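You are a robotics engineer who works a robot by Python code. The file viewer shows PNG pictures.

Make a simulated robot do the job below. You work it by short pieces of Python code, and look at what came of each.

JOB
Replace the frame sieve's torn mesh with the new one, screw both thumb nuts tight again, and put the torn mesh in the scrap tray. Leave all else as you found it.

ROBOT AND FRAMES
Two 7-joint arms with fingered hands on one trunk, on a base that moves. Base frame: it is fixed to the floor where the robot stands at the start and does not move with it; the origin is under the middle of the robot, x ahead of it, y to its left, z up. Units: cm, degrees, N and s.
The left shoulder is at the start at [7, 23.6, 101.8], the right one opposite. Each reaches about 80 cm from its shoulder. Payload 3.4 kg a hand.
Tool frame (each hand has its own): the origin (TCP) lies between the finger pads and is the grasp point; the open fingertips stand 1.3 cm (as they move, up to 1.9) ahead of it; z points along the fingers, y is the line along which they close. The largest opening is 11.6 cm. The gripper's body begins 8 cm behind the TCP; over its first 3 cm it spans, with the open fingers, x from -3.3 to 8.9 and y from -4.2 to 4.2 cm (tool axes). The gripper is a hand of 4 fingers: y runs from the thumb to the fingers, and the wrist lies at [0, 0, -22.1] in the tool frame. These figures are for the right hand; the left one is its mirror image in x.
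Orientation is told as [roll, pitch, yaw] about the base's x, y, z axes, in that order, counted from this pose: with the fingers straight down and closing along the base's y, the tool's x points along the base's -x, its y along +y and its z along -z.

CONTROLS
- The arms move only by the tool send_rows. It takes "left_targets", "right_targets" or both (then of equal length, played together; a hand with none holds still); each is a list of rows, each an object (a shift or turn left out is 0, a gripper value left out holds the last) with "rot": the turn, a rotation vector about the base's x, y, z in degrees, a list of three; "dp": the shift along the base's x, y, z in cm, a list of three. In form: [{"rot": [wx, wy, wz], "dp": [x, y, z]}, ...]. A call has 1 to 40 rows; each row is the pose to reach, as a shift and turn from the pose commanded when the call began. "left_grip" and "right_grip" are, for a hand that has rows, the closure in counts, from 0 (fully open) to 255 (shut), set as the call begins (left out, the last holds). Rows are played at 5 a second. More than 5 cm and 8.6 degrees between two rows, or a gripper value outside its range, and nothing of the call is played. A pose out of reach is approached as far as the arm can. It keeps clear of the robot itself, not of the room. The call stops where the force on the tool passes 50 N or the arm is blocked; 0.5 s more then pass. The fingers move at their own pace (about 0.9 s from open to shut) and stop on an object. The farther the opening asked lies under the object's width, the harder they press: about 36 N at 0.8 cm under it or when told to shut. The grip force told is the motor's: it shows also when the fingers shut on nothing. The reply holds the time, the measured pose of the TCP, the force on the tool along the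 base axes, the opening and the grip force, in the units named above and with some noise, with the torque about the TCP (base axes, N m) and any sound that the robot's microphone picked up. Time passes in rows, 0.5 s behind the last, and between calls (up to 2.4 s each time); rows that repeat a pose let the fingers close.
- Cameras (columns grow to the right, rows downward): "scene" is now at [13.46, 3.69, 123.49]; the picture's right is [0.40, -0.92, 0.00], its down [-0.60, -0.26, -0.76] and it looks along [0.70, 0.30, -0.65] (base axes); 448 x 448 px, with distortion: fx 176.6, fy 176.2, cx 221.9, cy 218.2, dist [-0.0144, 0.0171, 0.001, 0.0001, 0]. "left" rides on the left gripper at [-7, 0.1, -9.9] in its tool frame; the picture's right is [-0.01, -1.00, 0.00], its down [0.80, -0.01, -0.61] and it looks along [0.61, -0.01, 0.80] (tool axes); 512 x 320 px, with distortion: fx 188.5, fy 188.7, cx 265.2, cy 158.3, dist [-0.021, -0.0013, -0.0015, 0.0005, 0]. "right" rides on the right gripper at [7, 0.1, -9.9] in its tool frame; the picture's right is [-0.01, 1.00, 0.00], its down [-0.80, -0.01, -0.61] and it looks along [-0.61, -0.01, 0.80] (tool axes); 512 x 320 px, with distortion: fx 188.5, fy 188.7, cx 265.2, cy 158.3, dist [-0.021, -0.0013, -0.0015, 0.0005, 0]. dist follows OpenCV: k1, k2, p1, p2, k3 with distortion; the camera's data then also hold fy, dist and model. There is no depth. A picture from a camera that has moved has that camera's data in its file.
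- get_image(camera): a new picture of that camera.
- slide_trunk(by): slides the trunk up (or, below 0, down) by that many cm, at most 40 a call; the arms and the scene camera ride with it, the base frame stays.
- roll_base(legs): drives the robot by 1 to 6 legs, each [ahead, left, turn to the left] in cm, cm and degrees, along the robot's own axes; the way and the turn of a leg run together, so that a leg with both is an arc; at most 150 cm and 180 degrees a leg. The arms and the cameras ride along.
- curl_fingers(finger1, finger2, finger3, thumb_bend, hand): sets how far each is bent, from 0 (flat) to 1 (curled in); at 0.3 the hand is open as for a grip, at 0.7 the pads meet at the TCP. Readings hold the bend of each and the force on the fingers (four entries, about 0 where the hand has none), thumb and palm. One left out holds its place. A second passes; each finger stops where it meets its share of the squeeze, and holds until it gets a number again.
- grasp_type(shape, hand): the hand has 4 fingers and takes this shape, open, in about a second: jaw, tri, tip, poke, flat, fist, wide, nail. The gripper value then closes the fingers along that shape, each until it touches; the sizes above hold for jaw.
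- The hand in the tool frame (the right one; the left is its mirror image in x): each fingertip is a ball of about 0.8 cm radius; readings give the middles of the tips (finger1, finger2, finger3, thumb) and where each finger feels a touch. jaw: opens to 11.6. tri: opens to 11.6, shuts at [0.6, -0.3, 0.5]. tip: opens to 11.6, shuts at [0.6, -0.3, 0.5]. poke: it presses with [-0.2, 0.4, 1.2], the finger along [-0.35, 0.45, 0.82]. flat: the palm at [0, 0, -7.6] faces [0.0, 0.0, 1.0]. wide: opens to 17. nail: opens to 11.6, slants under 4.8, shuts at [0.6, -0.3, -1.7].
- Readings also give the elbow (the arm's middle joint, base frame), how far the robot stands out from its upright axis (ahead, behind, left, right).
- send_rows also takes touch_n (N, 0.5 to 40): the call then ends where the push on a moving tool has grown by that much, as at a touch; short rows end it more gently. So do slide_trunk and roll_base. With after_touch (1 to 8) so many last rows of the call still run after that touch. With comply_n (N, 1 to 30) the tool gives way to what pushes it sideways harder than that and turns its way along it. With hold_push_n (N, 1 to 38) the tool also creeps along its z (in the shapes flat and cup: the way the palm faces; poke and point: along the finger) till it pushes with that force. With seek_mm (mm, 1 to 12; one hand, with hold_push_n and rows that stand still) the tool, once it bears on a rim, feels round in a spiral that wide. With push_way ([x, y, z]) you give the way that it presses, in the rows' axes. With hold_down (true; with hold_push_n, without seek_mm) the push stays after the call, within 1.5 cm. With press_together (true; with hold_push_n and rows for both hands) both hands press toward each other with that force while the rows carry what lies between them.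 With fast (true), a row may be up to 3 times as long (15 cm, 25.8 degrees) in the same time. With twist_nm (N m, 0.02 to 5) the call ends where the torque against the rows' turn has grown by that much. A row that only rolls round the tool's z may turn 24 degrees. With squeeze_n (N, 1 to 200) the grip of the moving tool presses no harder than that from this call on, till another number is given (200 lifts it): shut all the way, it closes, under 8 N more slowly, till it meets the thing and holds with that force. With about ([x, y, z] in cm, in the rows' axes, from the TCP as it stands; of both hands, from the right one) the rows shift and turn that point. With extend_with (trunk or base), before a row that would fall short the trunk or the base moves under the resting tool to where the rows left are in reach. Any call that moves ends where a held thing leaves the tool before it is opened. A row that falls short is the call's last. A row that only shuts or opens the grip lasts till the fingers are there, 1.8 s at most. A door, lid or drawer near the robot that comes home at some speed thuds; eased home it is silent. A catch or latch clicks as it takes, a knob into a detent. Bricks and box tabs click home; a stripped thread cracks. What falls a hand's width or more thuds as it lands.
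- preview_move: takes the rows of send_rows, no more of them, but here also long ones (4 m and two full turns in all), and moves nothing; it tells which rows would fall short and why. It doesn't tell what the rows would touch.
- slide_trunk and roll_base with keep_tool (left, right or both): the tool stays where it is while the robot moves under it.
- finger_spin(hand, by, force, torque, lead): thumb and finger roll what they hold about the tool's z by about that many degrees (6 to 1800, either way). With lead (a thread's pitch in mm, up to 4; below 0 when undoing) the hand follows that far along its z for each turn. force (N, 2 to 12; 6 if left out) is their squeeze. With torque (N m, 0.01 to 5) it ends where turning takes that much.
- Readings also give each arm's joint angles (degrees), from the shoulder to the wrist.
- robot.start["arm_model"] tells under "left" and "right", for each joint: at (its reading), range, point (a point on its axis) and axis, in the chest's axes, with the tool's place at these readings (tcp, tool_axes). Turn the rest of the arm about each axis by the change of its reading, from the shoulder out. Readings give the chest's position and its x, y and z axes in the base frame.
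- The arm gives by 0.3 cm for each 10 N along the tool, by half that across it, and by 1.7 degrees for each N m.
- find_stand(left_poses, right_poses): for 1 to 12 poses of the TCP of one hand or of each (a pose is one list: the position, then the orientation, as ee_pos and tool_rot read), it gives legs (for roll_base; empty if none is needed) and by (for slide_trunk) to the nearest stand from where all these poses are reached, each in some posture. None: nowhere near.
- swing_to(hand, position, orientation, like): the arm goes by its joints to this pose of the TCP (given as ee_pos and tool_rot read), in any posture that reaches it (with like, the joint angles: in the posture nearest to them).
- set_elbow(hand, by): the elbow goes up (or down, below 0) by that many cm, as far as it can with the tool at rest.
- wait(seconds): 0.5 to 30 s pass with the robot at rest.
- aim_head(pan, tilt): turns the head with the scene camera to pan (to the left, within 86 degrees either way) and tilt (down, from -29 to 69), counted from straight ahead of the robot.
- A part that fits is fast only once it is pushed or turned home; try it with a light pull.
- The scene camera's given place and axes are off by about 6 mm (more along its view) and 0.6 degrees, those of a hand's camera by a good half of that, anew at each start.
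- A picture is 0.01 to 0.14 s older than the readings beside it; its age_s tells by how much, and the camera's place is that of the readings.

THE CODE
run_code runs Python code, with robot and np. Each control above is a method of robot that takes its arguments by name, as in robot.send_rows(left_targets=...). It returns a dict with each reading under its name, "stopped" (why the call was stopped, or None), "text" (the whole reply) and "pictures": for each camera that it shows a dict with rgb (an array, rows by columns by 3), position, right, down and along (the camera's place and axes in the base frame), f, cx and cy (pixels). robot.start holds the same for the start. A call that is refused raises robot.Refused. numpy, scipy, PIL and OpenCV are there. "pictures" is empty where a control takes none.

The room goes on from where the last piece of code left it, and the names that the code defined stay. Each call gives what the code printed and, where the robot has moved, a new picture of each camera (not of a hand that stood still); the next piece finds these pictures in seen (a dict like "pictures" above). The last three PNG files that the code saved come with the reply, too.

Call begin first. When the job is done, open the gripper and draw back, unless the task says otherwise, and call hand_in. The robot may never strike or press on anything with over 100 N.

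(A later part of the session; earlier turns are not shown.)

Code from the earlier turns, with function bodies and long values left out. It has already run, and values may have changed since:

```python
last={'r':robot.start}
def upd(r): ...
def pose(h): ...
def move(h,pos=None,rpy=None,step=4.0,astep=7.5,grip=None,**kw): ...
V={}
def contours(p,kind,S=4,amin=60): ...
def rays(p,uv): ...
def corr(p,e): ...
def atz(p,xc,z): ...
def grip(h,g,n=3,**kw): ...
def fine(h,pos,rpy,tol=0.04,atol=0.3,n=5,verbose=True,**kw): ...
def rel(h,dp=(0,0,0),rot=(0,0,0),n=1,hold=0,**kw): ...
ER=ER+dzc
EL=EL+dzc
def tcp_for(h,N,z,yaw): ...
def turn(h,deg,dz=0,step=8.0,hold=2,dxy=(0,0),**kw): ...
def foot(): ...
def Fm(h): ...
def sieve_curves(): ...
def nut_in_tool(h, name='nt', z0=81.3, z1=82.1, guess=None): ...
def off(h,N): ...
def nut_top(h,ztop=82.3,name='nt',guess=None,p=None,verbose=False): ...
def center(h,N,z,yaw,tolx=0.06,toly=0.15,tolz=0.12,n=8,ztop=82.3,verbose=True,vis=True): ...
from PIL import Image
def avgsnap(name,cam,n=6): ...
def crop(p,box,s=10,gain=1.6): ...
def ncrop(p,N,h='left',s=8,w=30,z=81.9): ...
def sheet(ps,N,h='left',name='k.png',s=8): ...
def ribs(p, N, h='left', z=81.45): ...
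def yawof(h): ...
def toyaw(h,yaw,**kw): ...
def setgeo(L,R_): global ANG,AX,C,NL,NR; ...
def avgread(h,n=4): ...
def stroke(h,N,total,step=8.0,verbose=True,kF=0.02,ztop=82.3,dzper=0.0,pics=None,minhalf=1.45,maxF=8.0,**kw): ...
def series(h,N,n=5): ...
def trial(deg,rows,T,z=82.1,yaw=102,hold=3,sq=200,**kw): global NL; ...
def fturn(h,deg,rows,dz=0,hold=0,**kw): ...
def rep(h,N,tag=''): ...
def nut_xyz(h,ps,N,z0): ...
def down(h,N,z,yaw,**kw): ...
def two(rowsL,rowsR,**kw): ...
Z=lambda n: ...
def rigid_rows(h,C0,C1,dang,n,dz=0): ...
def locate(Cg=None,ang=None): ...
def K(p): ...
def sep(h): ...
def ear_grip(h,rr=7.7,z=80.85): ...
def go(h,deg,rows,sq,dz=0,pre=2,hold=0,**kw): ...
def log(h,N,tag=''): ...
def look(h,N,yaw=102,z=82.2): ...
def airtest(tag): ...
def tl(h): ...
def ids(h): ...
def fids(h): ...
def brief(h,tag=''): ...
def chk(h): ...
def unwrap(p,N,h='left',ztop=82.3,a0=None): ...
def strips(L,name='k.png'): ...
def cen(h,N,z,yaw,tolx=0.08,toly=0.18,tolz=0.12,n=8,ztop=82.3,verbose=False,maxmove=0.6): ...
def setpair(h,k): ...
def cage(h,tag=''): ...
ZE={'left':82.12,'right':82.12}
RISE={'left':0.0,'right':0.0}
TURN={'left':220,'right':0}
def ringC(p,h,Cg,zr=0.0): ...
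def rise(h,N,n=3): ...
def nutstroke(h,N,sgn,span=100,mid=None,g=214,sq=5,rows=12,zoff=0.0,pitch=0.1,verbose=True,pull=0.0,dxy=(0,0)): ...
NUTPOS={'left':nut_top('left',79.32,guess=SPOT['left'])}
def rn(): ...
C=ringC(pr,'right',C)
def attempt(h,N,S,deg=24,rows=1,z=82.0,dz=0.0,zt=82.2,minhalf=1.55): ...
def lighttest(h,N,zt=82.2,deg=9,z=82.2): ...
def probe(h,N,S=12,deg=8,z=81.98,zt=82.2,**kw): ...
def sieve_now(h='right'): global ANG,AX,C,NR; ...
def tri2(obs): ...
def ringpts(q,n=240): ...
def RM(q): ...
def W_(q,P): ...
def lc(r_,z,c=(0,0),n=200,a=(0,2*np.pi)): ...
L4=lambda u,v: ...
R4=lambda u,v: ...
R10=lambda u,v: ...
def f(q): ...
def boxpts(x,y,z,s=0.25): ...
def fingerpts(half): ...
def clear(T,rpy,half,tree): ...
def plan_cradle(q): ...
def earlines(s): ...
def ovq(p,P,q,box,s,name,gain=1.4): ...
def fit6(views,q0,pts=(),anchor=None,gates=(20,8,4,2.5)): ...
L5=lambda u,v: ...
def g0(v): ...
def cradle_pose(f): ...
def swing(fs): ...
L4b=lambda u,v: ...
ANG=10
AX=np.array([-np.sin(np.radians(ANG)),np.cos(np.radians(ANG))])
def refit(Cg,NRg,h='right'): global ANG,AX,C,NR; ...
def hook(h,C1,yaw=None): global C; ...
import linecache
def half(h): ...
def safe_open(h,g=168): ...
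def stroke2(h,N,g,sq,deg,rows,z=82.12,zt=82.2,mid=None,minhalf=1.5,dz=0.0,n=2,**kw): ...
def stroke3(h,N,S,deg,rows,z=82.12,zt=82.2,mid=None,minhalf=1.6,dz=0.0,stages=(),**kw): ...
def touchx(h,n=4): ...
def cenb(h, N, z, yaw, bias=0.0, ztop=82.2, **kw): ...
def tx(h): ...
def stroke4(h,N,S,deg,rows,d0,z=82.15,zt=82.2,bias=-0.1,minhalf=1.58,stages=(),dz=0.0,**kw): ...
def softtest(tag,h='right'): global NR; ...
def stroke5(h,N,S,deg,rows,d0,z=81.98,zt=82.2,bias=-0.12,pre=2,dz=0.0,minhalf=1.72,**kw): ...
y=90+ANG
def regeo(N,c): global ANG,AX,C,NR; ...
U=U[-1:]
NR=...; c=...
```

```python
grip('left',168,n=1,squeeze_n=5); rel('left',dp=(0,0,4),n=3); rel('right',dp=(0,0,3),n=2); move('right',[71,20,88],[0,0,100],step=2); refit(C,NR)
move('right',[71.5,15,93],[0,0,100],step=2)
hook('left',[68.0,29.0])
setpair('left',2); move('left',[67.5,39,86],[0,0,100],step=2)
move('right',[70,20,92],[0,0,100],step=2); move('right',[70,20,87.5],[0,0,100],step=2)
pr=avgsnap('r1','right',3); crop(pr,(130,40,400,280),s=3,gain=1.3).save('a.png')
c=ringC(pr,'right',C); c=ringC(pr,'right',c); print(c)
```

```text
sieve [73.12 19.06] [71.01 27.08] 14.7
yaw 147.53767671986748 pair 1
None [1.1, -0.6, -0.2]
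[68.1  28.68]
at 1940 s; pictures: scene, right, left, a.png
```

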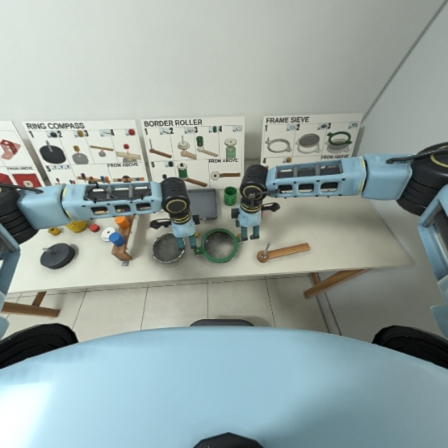

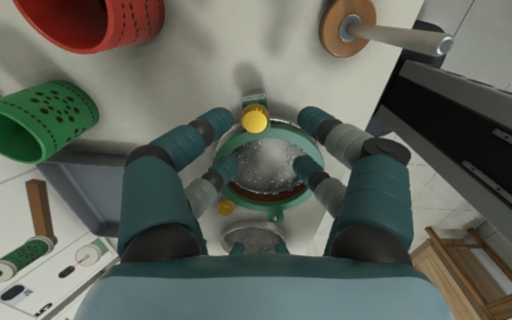

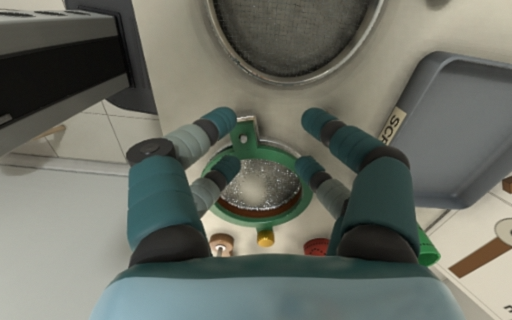

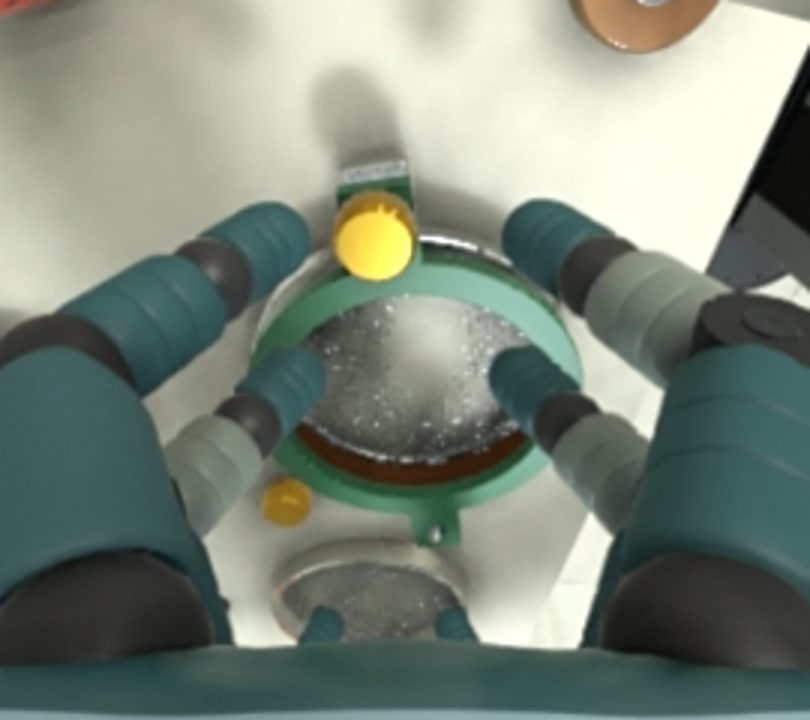

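```python
def nutstroke2(h,N,sgn,span=90,mid=None,g=216,sq=5,rows=11,zoff=0.0,pitch=0.1,pull=0.0,bias=0.0,drag=0.0):
    mid=(90+ANG) if mid is None else mid; zt=ZE[h]+RISE[h]; z=82.35+RISE[h]+zoff; y0=mid-sgn*span/2
    toyaw(h,y0); N=cenb(h,N,z,y0,bias,zt,tolx=0.08,n=6)
    grip(h,g,n=2,squeeze_n=sq); f0=[last['r'][h+'_finger forces'][i] for i in fids(h)]; h0=half(h); t0=tx(h)
    t0=None if not t0 or None in t0 else round((t0[0][0]+t0[1][0])/2,2)
    r=turn(h,sgn*span,dz=sgn*span/360*pitch,step=span/rows+1e-6,hold=0); f1=[r[h+'_finger forces'][i] for i in fids(h)]; st=r['stopped']; tz=r[h+'_wrist_torque'][2]; done=yawof(h)-y0; Fz=r[h+'_ft_force'][2]; h1=half(h)
    TURN[h]+=done
    n_=nut_top(h,zt,guess=N); o=off(h,n_) if n_ is not None else None; N=N if n_ is None else n_
    ptxt=''
    if pull and o is not None and abs(o[0]-bias)<0.45:
        d0=rise(h,N,2)[0]; z0=pose(h)[0][2]; r=rel(h,dp=(0,0,pull),n=2,hold=2); d1=rise(h,N,2)[0]; up_=pose(h)[0][2]-z0
        ptxt=f' pull {up_:.2f}: {d0:.2f}->{d1:.2f} Fz {(r.get(h+"_mean force") or r[h+"_ft_force"])[2]}'
        if d1-d0>0.6*pull: print(f'turn {TURN[h]:.0f} OFF',ptxt,[r[h+'_finger forces'][i] for i in fids(h)]); return N,None,o,None
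        rel(h,dp=(0,0,-pull),n=2)
    if half(h)<1.15 and max(last['r'][h+'_finger forces'])>8: raise RuntimeError('tip stuck?')
    grip(h,168,n=1)
    n_=nut_top(h,zt,guess=N); N=N if n_ is None else n_
    toyaw(h,mid); dz,N,c=rise(h,N)
    print(f'turn {TURN[h]:.0f} ff {f0}->{f1} half {h0:.2f}->{h1:.2f} tx0 {t0} off {o} Tz {tz} rise {dz:.2f} N {N} C {c}',ptxt,(st or '')[:60])
    return N,dz,o,c
ANG=19; AX=np.array([-np.sin(np.radians(ANG)),np.cos(np.radians(ANG))]); refit(c,c-8.3*AX); setpair('right',1); y=90+ANG
RISE['right']=0.2
move('right',tcp_for('right',NR,84,y),[0,0,y],step=1.5); down('right',NR,82.7,y)
NR=cenb('right',NR,82.55,y,-0.12,82.32); grip('right',216,n=2,squeeze_n=5); brief('right'); print(tx('right'))
rel('right',dp=(-1.7*AX[1],1.7*AX[0],0),n=6); grip('right',168,n=1); refit(C+[-0.6,0],NR+[-1.6,-0.5])
for k in range(3):
    NR,dz,o,c=nutstroke2('right',NR,1,mid=90+ANG-5,bias=-0.15); regeo(NR,c); RISE['right']+=0.02
```

```text
sieve [70.83 20.83] [68.1  28.69] 19.2
 w 2.19 motor 5.1 ff [4.1, 3.5, 0.1, 0.0] half 1.90 tz [0.34 0.42] other 1.15 Ft [ 0.1  0.8 -0.4] Tz -0.04 z 82.55 yaw 109.3 
[[0.04, -0.54, 0.0], [0.06, 0.61, 0.02]]
sieve [69.25 20.39] [67.46 28.45] 12.5
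turn 896 ff [4.0, 4.2]->[4.2, 4.8] half 1.86->1.77 tx0 -0.07 off [-0.11 -0.01] Tz -0.05 rise 0.38 N [69.2  20.15] C [67.32 28.17]  
turn 986 ff [4.0, 3.9]->[3.9, 4.5] half 1.85->1.89 tx0 -0.06 off [-0.24 -0.05] Tz -0.02 rise 0.38 N [69.07 20.1 ] C [67.36 28.17]  
turn 1076 ff [4.5, 4.3]->[4.8, 4.5] half 1.83->1.85 tx0 -0.03 off [-0.4  -0.11] Tz -0.03 rise 0.41 N [68.97 20.12] C [67.26 28.18]
at 1980 s; pictures: scene, right
```

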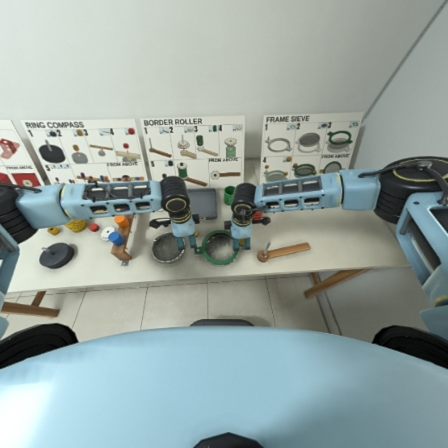

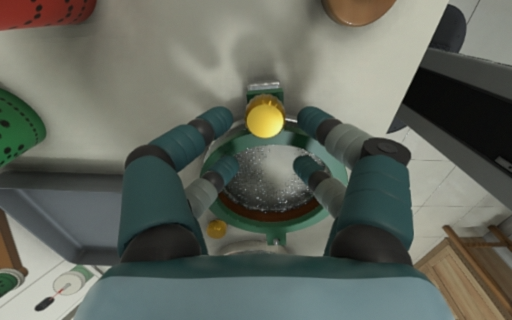

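```python
RISE['right']=0.28
for k in range(7):
    NR,dz,o,c=nutstroke2('right',NR,1,mid=90+ANG-7,bias=-0.1,pull=0.5 if TURN['right']>1300 else 0)
    if dz is None: break
    regeo(NR,c); RISE['right']+=0.024
```

```text
turn 1166 ff [4.3, 4.0]->[4.2, 4.1] half 1.86->1.86 tx0 0.04 off [-0.24  0.  ] Tz -0.01 rise 0.27 N [68.95 20.07] C [67.21 28.24]  
turn 1256 ff [4.2, 4.3]->[4.3, 5.0] half 1.94->1.94 tx0 -0.07 off [-0.14 -0.08] Tz -0.01 rise 0.47 N [68.77 20.17] C [67.04 28.23]  
turn 1346 ff [4.0, 3.9]->[4.2, 4.7] half 1.89->1.88 tx0 0.07 off [-0.33 -0.1 ] Tz -0.05 rise 0.54 N [68.55 20.1 ] C [66.92 28.15]  
turn 1436 ff [4.2, 4.6]->[4.6, 4.9] half 1.83->1.83 tx0 -0.01 off [-0.22  0.06] Tz -0.07 rise 0.54 N [68.6  20.04] C [66.95 28.1 ]  pull 0.36: 0.68->0.92 Fz -1.92 
turn 1526 ff [4.7, 4.3]->[2.6, 3.7] half 1.85->1.91 tx0 -0.1 off [-0.24 -0.24] Tz -0.03 rise 0.62 N [68.13 20.28] C [66.62 28.34]  pull 0.45: 0.71->0.96 Fz -1.81 
turn 1616 ff [4.5, 4.4]->[4.4, 4.8] half 1.88->1.88 tx0 -0.05 off [-0.19 -0.02] Tz 0.01 rise 0.62 N [68.12 20.01] C [66.57 28.08]  pull 0.38: 0.71->0.90 Fz -1.9 
turn 1707 ff [3.9, 4.2]->[3.7, 4.4] half 1.83->1.83 tx0 -0.06 off [-0.13 -0.1 ] Tz 0.01 rise 0.54 N [68.   20.07] C [66.55 28.22]  pull 0.59: 0.90->0.77 Fz -0.26
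at 2056 s; pictures: scene, right
```

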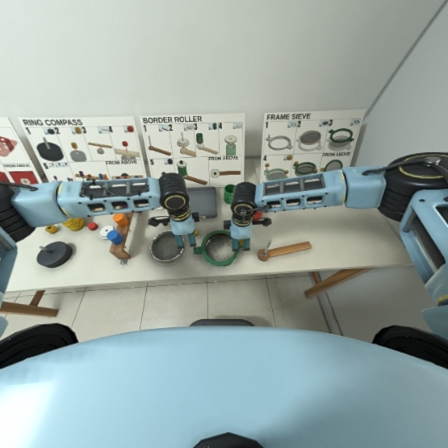

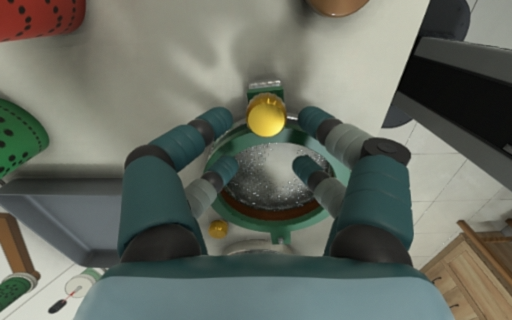

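```python
y=90+ANG; zt=ZE['right']+RISE['right']; toyaw('right',y-15); NR=cenb('right',NR,82.35+RISE['right'],y-15,-0.1,zt,tolx=0.08,n=6)
grip('right',216,n=2,squeeze_n=5); brief('right'); turn('right',15,dz=0.005,hold=0)
ims=[crop(avgsnap('k','right',2),(205,60,325,200),s=3,gain=1.3)]
for k in range(2):
    r=rel('right',dp=(0,0,0.45),n=2,hold=3); print(r['right_ee_pos'],r['right_mean force'],r['right_finger forces'],round(half('right'),2),tx('right')); ims.append(crop(avgsnap('k','right',2),(205,60,325,200),s=3,gain=1.3))
    if r['right_mean force'][2]<-1: break
Image.fromarray(np.hstack([np.array(i) for i in ims])).save('a.png')
crop(avgsnap('l1','left',3),(215,180,315,270),s=8,gain=1.4).save('b.png')
```

```text
w 2.15 motor 5.1 ff [4.0, 3.9, 0.1, 0.0] half 1.84 tz [0.38 0.42] other 1.23 Ft [-0.7 -0.1  0.1] Tz -0.04 z 82.76 yaw 85.1 
[67.62, 21.89, 83.07] [0.16, -0.09, -0.6] [4.0, 0.0, 0.1, 0.0, 3.9, 0.0] 1.81 [[-0.02, -0.54, -0.06], [-0.01, 0.56, -0.04]]
[67.64, 21.78, 83.62] [-0.31, 0.0, -0.5] [3.9, 0.0, 0.0, 0.1, 4.0, 0.0] 1.81 [[0.0, -0.62, -0.07], [-0.03, 0.54, -0.08]]
at 2063 s; pictures: scene, right, a.png, b.png
```

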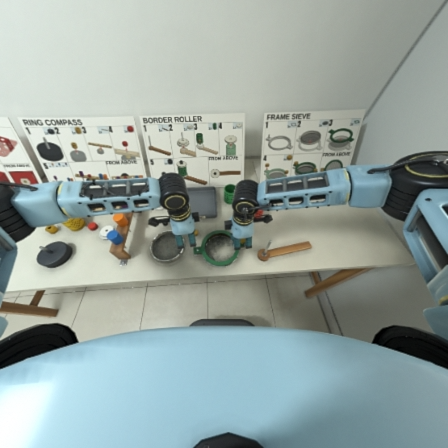

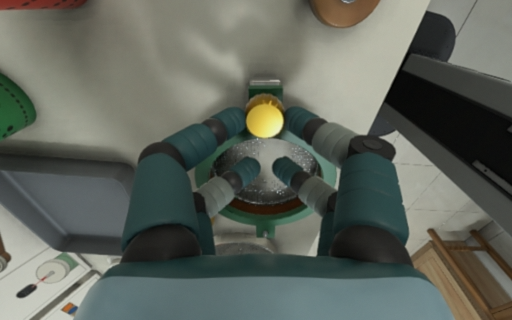

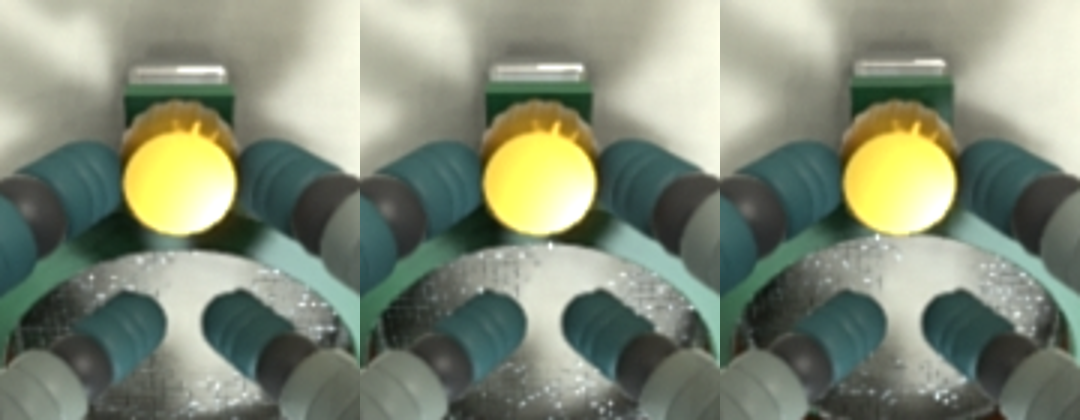

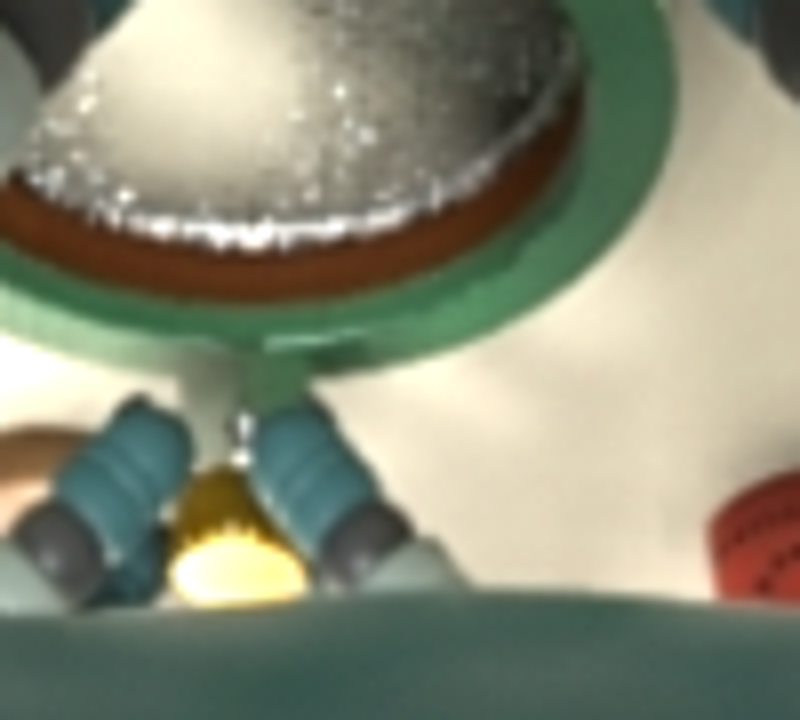

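```python
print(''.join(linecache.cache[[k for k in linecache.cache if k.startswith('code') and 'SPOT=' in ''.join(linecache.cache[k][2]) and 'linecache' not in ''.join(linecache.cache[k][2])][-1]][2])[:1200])
SPR=np.array([80.3,22.8]); y=92
r=rel('right',dp=(0,0,2.0),n=3); r=move('right',tcp_for('right',SPR,85.5,y),[0,0,y],step=2); brief('right')
r=move('right',tcp_for('right',SPR,81.2,y),[0,0,y],step=1.0,touch_n=3); brief('right')
crop(avgsnap('k','right',2),(0,0,512,320),s=2,gain=1.2).save('a.png'); crop(avgsnap('ss','scene',2),(170,180,300,280),s=7,gain=1.0).save('b.png')
```

```text
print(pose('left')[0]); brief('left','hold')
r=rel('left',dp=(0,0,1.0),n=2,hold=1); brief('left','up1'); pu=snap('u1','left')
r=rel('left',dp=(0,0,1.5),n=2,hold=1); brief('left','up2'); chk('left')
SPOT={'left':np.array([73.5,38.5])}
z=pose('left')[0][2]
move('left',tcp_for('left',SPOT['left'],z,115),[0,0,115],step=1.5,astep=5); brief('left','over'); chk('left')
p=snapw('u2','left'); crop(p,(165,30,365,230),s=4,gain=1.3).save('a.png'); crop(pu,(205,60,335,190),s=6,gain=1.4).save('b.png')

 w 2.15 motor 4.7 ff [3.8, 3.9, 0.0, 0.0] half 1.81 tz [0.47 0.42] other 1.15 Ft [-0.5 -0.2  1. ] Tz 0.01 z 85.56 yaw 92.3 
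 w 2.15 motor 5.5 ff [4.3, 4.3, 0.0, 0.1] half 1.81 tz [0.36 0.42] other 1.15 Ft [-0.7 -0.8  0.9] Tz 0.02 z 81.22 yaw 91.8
at 2069 s; pictures: scene, right, a.png, b.png
```

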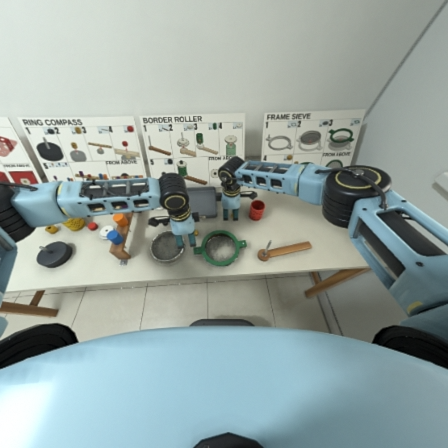

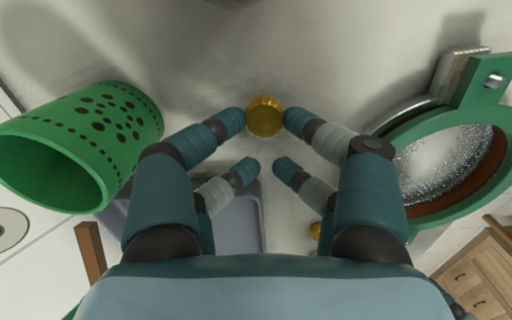

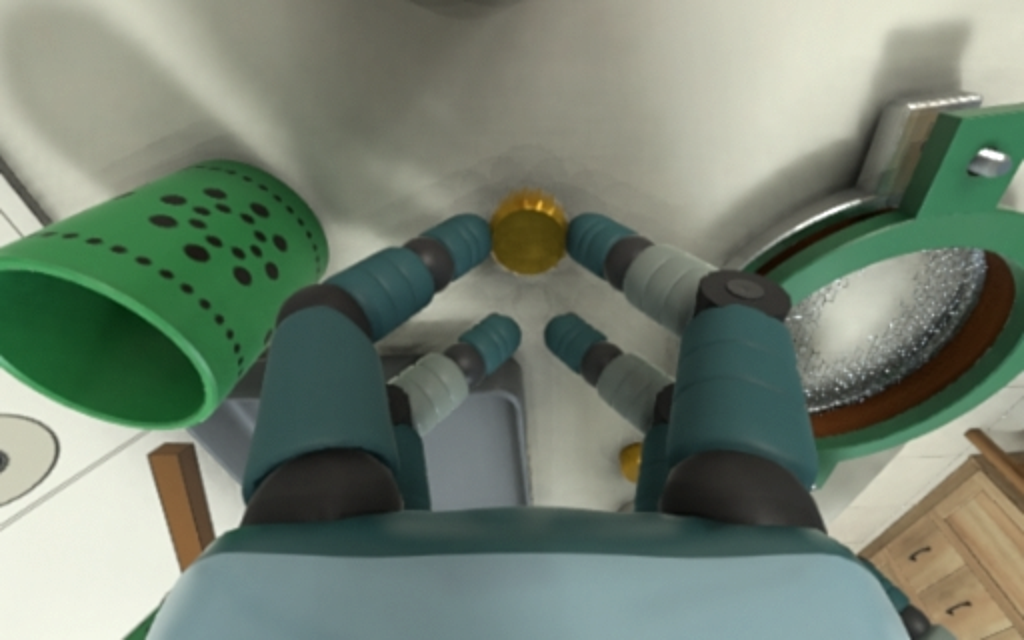

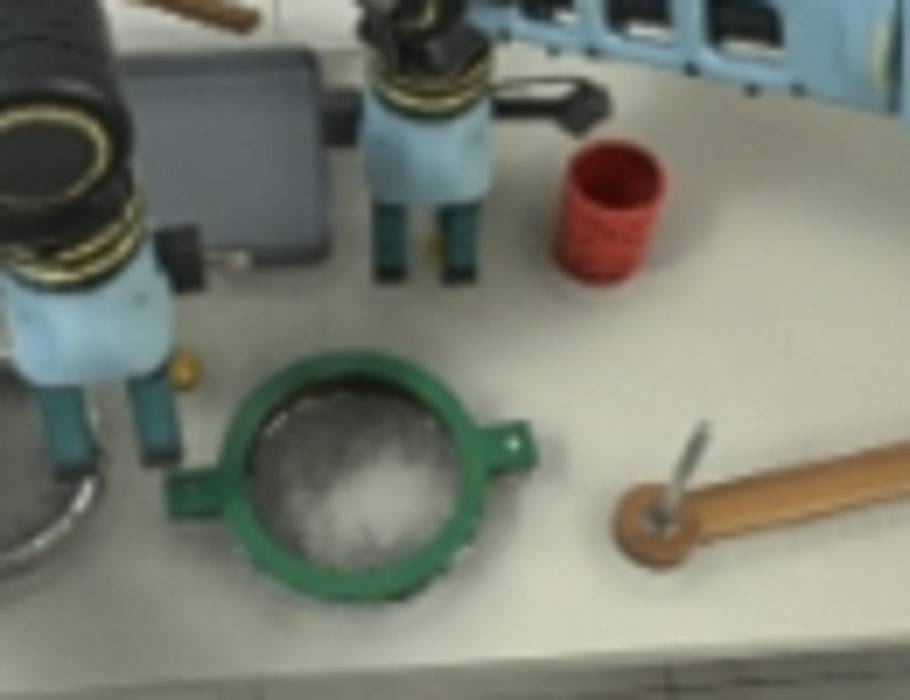

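```python
r=move('right',tcp_for('right',SPR,79.9,y),[0,0,y],step=0.6,touch_n=3)
for k in range(5):
    r=rel('right',dp=(0,0,-0.15),n=1,hold=3); print(r['right_ee_pos'],r['right_mean force'],r['right_finger forces'],tx('right'))
    if r['right_mean force'][2]>0.3: break
grip('right',175,n=2); ZR_SET=pose('right')[0][2]
r=rel('right',dp=(0,0,2.5),n=3); n_=nut_top('right',79.4,guess=SPR); print(n_); NUTPOS['right']=n_; print(NUTPOS)
crop(avgsnap('k','right',2),(185,40,345,200),s=5,gain=1.4).save('a.png')
r=rel('right',dp=(-2,0,8),n=3)
```

```text
[80.31, 24.63, 79.62] [-0.08, 0.13, -0.43] [4.2, 0.1, 0.0, 0.1, 4.3, 0.0] [[0.09, -0.51, 0.05], [-0.09, 0.6, -0.03]]
[80.29, 24.59, 79.48] [-0.16, -0.1, 0.9] [4.7, 0.0, 0.1, 0.0, 4.8, 0.0] [[0.01, -0.65, 0.08], [-0.02, 0.6, -0.12]]
[80.55 22.69]
{'left': array([73.45, 38.53]), 'right': array([80.55, 22.69])}
at 2075 s; pictures: scene, right, a.png
```

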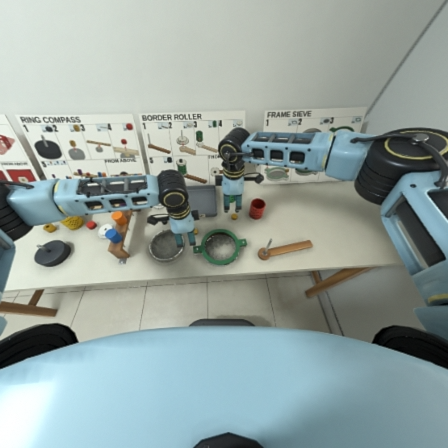

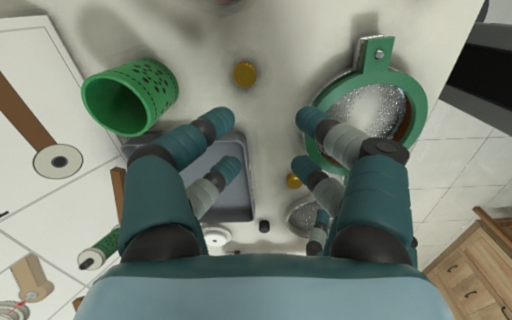

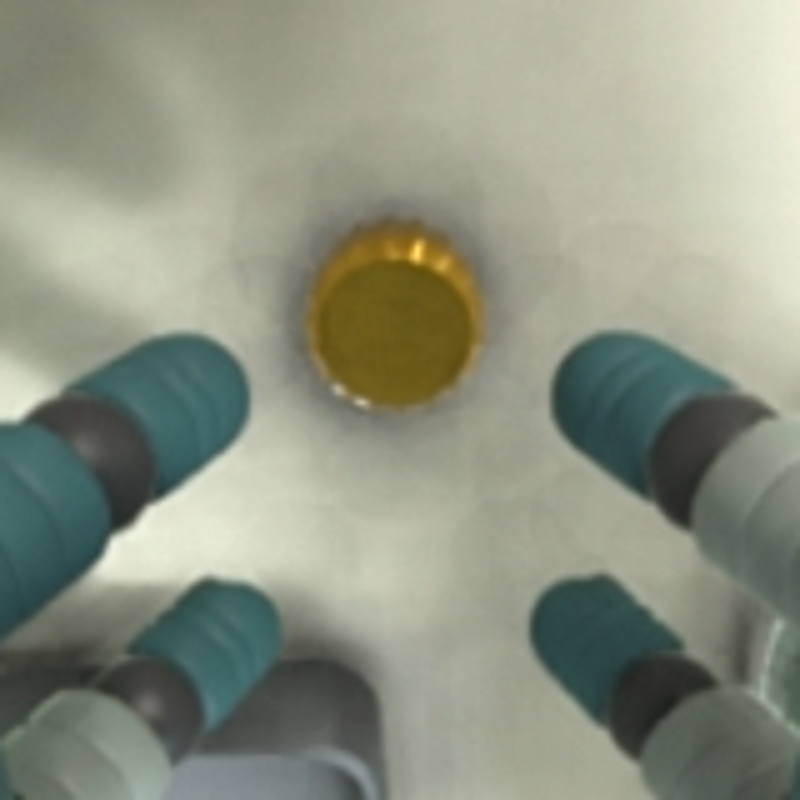

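```python
move('left',[67,42,92],[0,0,100],step=3)
setpair('right',0); y=90+ANG
move('right',[C[0],C[1],94],[0,0,y],step=3)
r=upd(robot.grasp_type(shape='wide',hand='right')); print(tl('right'))
for g in (20,40,60,80,100):
    grip('right',g,n=2,squeeze_n=5); print(g,tl('right'))
grip('right',0,n=2)
pr=avgsnap('r1','right',4); crop(pr,(0,0,512,320),s=2,gain=1.2).save('a.png'); crop(avgsnap('ss','scene',2),(150,150,300,280),s=6,gain=1.0).save('b.png')
```

```text
w 16.86 m 0.1 bend [0.02, 0.0, 0.0, 0.0] tips [[1.8, 9.0, -1.0], [-1.9, 9.4, -1.2], [-1.9, -9.2, -1.3], [1.9, -9.5, -1.3]] t 2079.4
20 w 15.73 m 0.1 bend [0.07, 0.07, 0.08, 0.23] tips [[1.9, 8.8, -0.8], [-1.9, 8.7, -0.7], [-1.9, -8.6, -0.8], [1.8, -8.7, -0.8]] t 2080.8
40 w 14.24 m 0.0 bend [0.16, 0.15, 0.16, 0.31] tips [[1.9, 7.9, -0.4], [-1.9, 8.0, -0.4], [-1.9, -7.9, -0.4], [2.0, -8.0, -0.4]] t 2082.1
60 w 12.79 m 0.1 bend [0.23, 0.24, 0.23, 0.3] tips [[1.9, 7.3, 0.1], [-1.9, 7.2, 0.1], [-1.9, -7.4, 0.2], [1.9, -7.3, 0.1]] t 2083.4
80 w 11.58 m 0.1 bend [0.3, 0.3, 0.3, 0.26] tips [[1.9, 6.6, 0.5], [-1.9, 6.6, 0.5], [-1.9, -6.6, 0.5], [2.0, -6.6, 0.5]] t 2084.4
100 w 10.27 m 0.0 bend [0.35, 0.35, 0.35, 0.35] tips [[1.9, 5.9, 0.5], [-1.8, 5.9, 0.5], [-2.0, -5.9, 0.5], [1.9, -6.1, 0.4]] t 2085.8
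at 2087 s; pictures: scene, right, left, a.png, b.png
```

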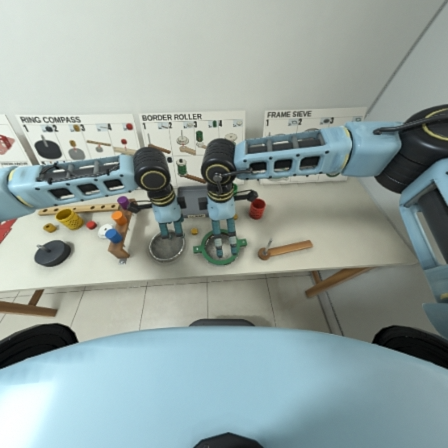

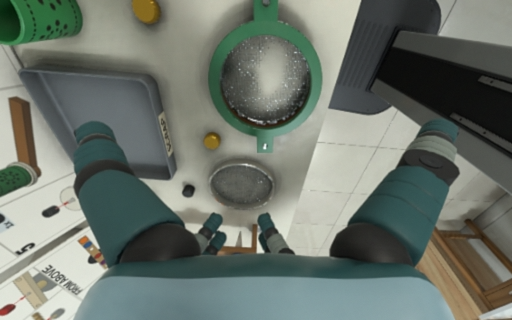

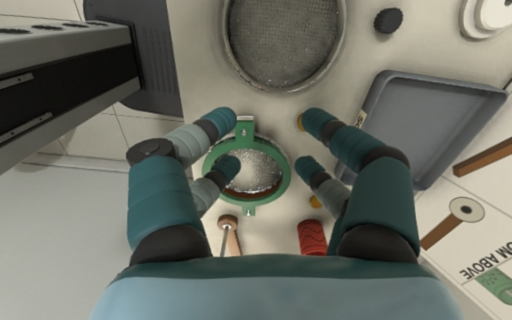

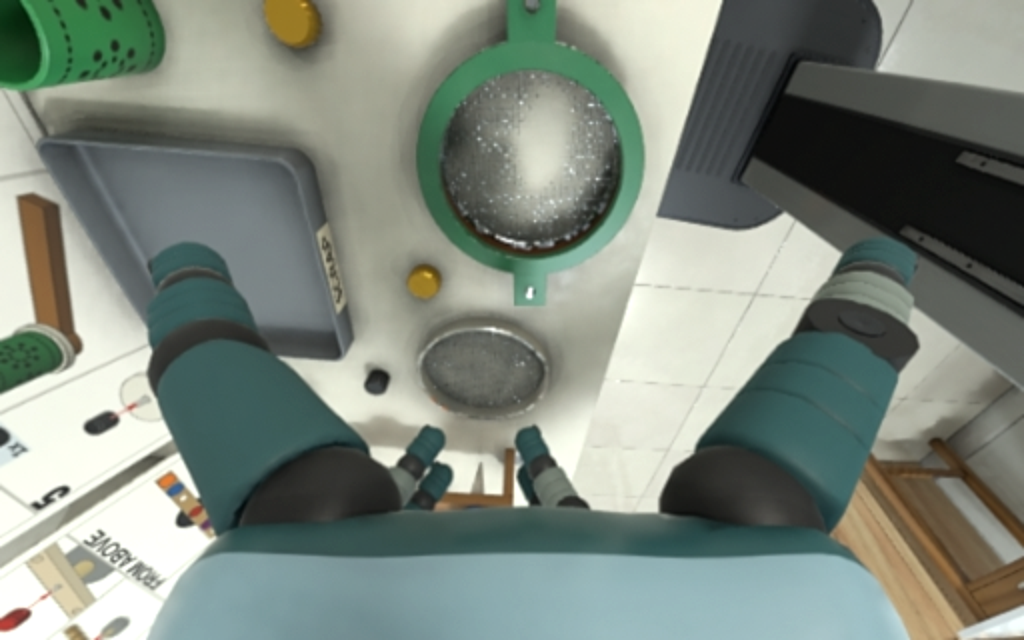

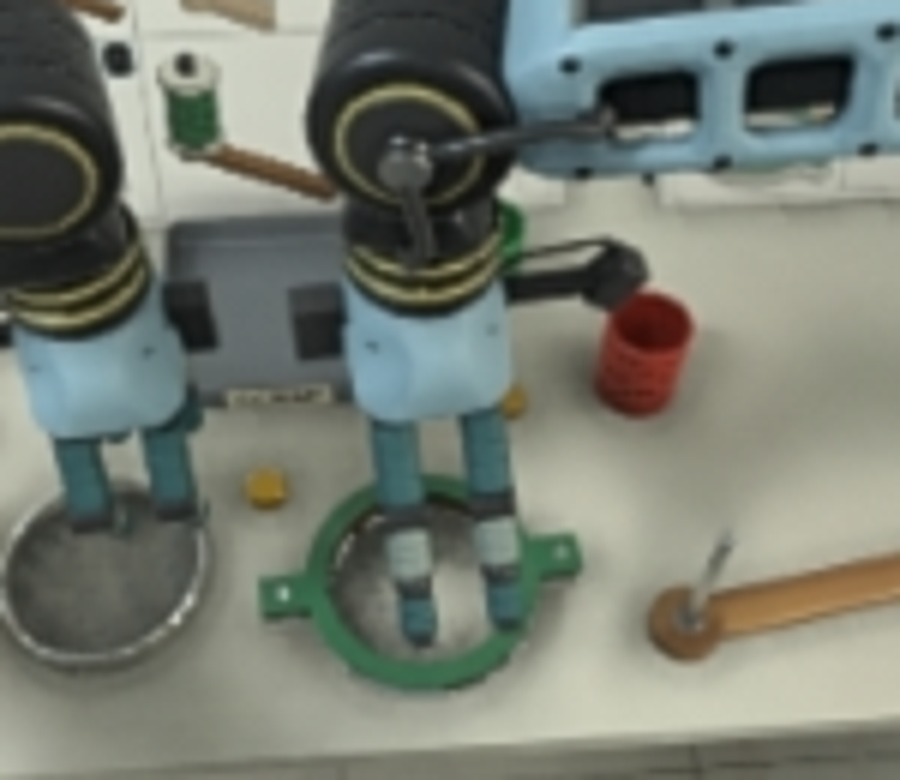

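```python
move('left',[66,47,92],[0,0,100],step=3)
grip('right',30,n=2,squeeze_n=5)
move('right',[C[0],C[1],86],[0,0,y],step=2); pr=avgsnap('r1','right',4); c=ringC(pr,'right',C); print(c,C,ANG)
def earang(p,h,c,zr=0.0,a0=None):
    # direction of the ears' axis from the straight sides of the ears
    q=corr(p,EL if h=='left' else ER); g=np.vstack(contours(p,'green'))[::2]; P=atz(q,rays(q,g),80.7+zr)-c; a=np.radians(ANG if a0 is None else a0)
    for gate in (0.7,0.35):
        ax=np.array([-np.sin(a),np.cos(a)]); la=np.array([ax[1],-ax[0]]); u=P@ax; v=P@la; s=(np.abs(u)>7.4)&(np.abs(u)<9.2)&(np.abs(np.abs(v)-1.2)<gate); out=[]
        for sg in (1,-1):
            m=s&(u*sg>0)
            if (m&(v>0)).sum()>3 and (m&(v<0)).sum()>3: out.append((np.median(v[m&(v>0)])+np.median(v[m&(v<0)]))/2/np.median(u[m]))
        a-=np.mean(out)
    return np.degrees(a),np.degrees(out)
print(earang(pr,'right',c))
C=c; ANG=earang(pr,'right',c)[0]; AX=np.array([-np.sin(np.radians(ANG)),np.cos(np.radians(ANG))]); y=90+ANG
move('right',[C[0],C[1],82.5],[0,0,y],step=1,touch_n=3); pr=avgsnap('r1','right',4); c=ringC(pr,'right',C); print(c,earang(pr,'right',c)); C=(C+c)/2
r=move('right',[C[0],C[1],80.5],[0,0,y],step=0.7,touch_n=3); fine('right',[C[0],C[1],80.48],[0,0,y],tol=0.08,atol=0.4,n=4,verbose=False); print(pose('right')[0],yawof('right'),last['r']['right_finger forces'])
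pr=avgsnap('r1','right',4); crop(pr,(60,0,470,280),s=2,gain=1.2).save('a.png'); crop(avgsnap('l1','left',3),(165,130,365,270),s=5,gain=1.3).save('b.png')
```

```text
[66.55 28.38] [66.55 28.22] 10.088822896715033
(np.float64(9.520669099475933), array([-0.52]))
[66.64 28.23] (np.float64(9.47154258531275), array([ 0.1, -0.1]))
[66.7  28.29 80.53] 99.8 [0.0, 0.0, 0.0, 0.0, 0.1, 0.0]
at 2097 s; pictures: scene, right, left, a.png, b.png
```

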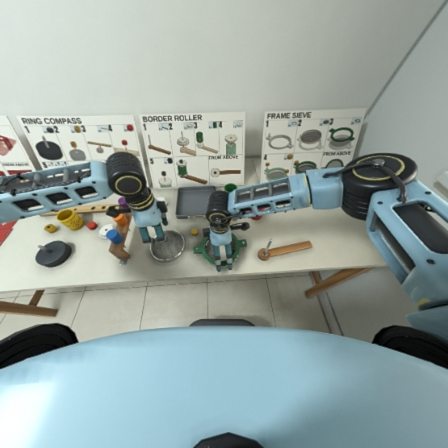

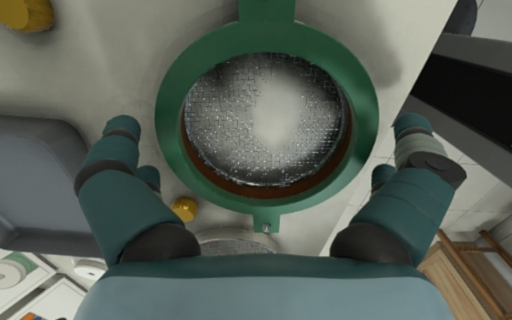

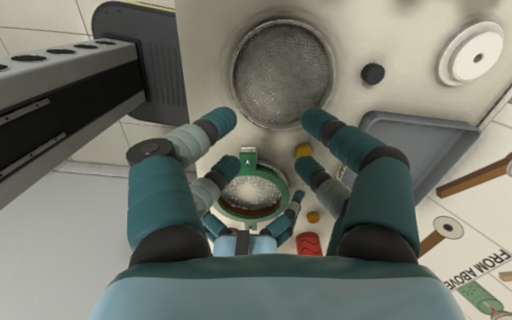

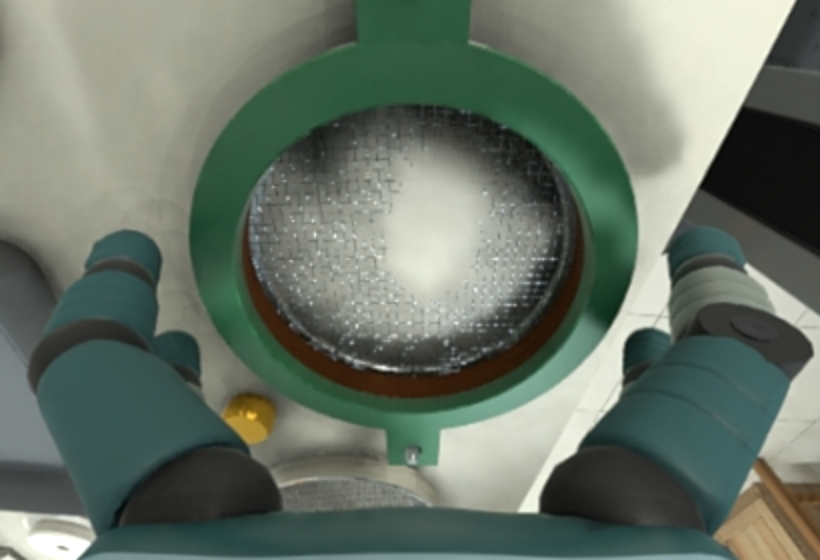

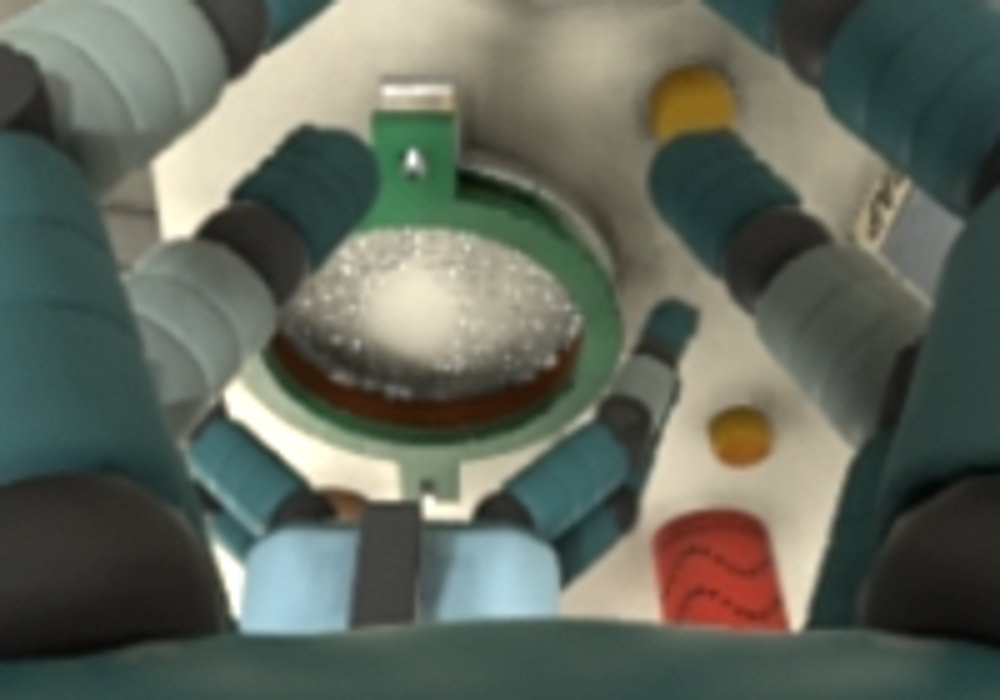

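```python
def t4(h):
    r=last['r']; t=r.get(h+'_touch'); tp=np.array(r[h+'_fingertips']); ff=r[h+'_finger forces']
    return f"w {r[h+'_width']} m {r[h+'_finger_force']} ff {[ff[i] for i in (0,1,2,4)]} tips y {tp[:,1].round(2)} z {tp[:,2].round(2)} touch {None if not t else [None if a is None else (np.array(a)-b).round(1).tolist() for a,b in zip(t,tp)]} F {r.get(h+'_mean force') or r[h+'_ft_force']} z {pose(h)[0][2]:.2f}"
fine('right',[C[0],C[1],80.36],[0,0,y],tol=0.07,atol=0.4,n=3,verbose=False)
grip('right',48,n=2,squeeze_n=6); print(t4('right'))
grip('right',74,n=3,squeeze_n=6); print(t4('right'))
pr=avgsnap('r1','right',4); print(ringC(pr,'right',C),pose('right')[0],yawof('right'))
crop(pr,(100,0,430,260),s=3,gain=1.2).save('a.png')
```

```text
w 13.82 m 0.0 ff [0.1, 0.1, 0.1, 0.1] tips y [ 7.77  7.72 -7.73 -7.72] z [-0.2  -0.17 -0.26 -0.17] touch None F [-0.25, -0.08, -0.05] z 80.57
w 13.33 m 6.5 ff [4.2, 4.9, 4.4, 5.1] tips y [ 7.43  7.44 -7.28 -7.35] z [ 0.06 -0.03  0.05 -0.02] touch [[-0.1, -0.8, -0.2], [0.1, -0.8, -0.2], [0.3, 0.7, -0.2], [0.0, 0.8, -0.1]] F [0.22, 0.3, 1.28] z 80.49
[66.56 28.23] [66.55 28.35 80.49] 99.9
at 2100 s; pictures: scene, right, a.png
```

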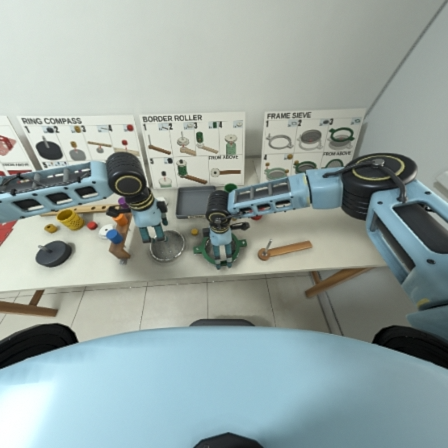

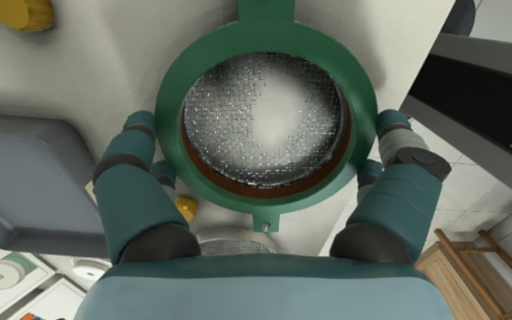

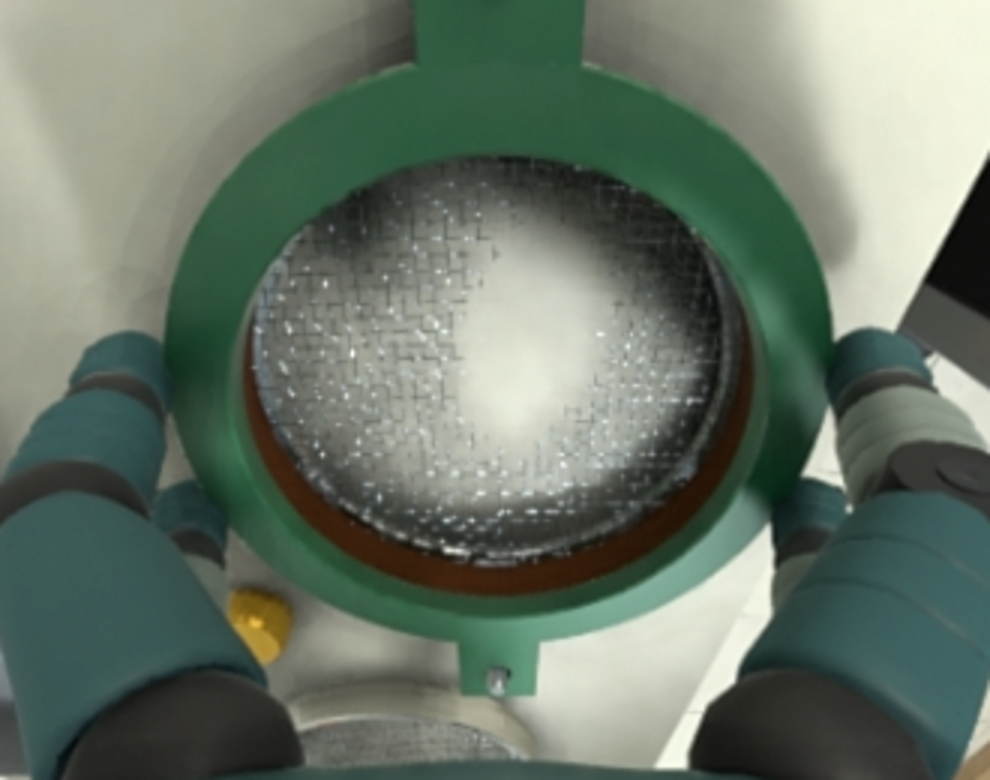

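```python
POSE_PICK=(pose('right')[0].copy(),yawof('right')); V['pick']=pr
ims=[]
for k in range(3):
    r=rel('right',dp=(0,0,0.7),n=2,hold=2); print(t4('right')); ims.append(np.array(crop(avgsnap('l1','left',2),(200,135,320,240),s=3,gain=1.3)))
    if r['right_mean force'][2]<-2.5 or r['stopped']: break
Image.fromarray(np.hstack(ims)).save('b.png')
pr=avgsnap('r1','right',3); crop(pr,(100,0,430,260),s=3,gain=1.2).save('a.png')
```

```text
w 13.33 m 6.3 ff [4.2, 4.9, 4.3, 4.7] tips y [ 7.43  7.26 -7.28 -7.35] z [ 0.06 -0.01  0.05 -0.02] touch [[-0.1, -0.8, -0.2], [0.1, -0.5, -0.1], [0.2, 0.7, -0.1], [-0.0, 0.8, -0.2]] F [0.26, -0.18, -1.04] z 80.99
w 13.33 m 6.3 ff [4.2, 4.8, 4.3, 4.6] tips y [ 7.43  7.26 -7.28 -7.35] z [ 0.06 -0.01  0.05 -0.02] touch [[-0.1, -0.7, -0.1], [0.1, -0.5, -0.1], [0.2, 0.7, -0.2], [-0.1, 0.8, -0.2]] F [-0.09, -0.02, -0.69] z 81.81
w 13.33 m 6.1 ff [4.2, 4.8, 4.2, 4.7] tips y [ 7.43  7.26 -7.28 -7.35] z [ 0.06 -0.01  0.05 -0.02] touch [[-0.1, -0.7, -0.1], [0.1, -0.6, -0.1], [0.2, 0.6, -0.3], [-0.0, 0.7, -0.2]] F [0.1, 0.16, -0.94] z 82.54
at 2103 s; pictures: scene, right, b.png, a.png
```

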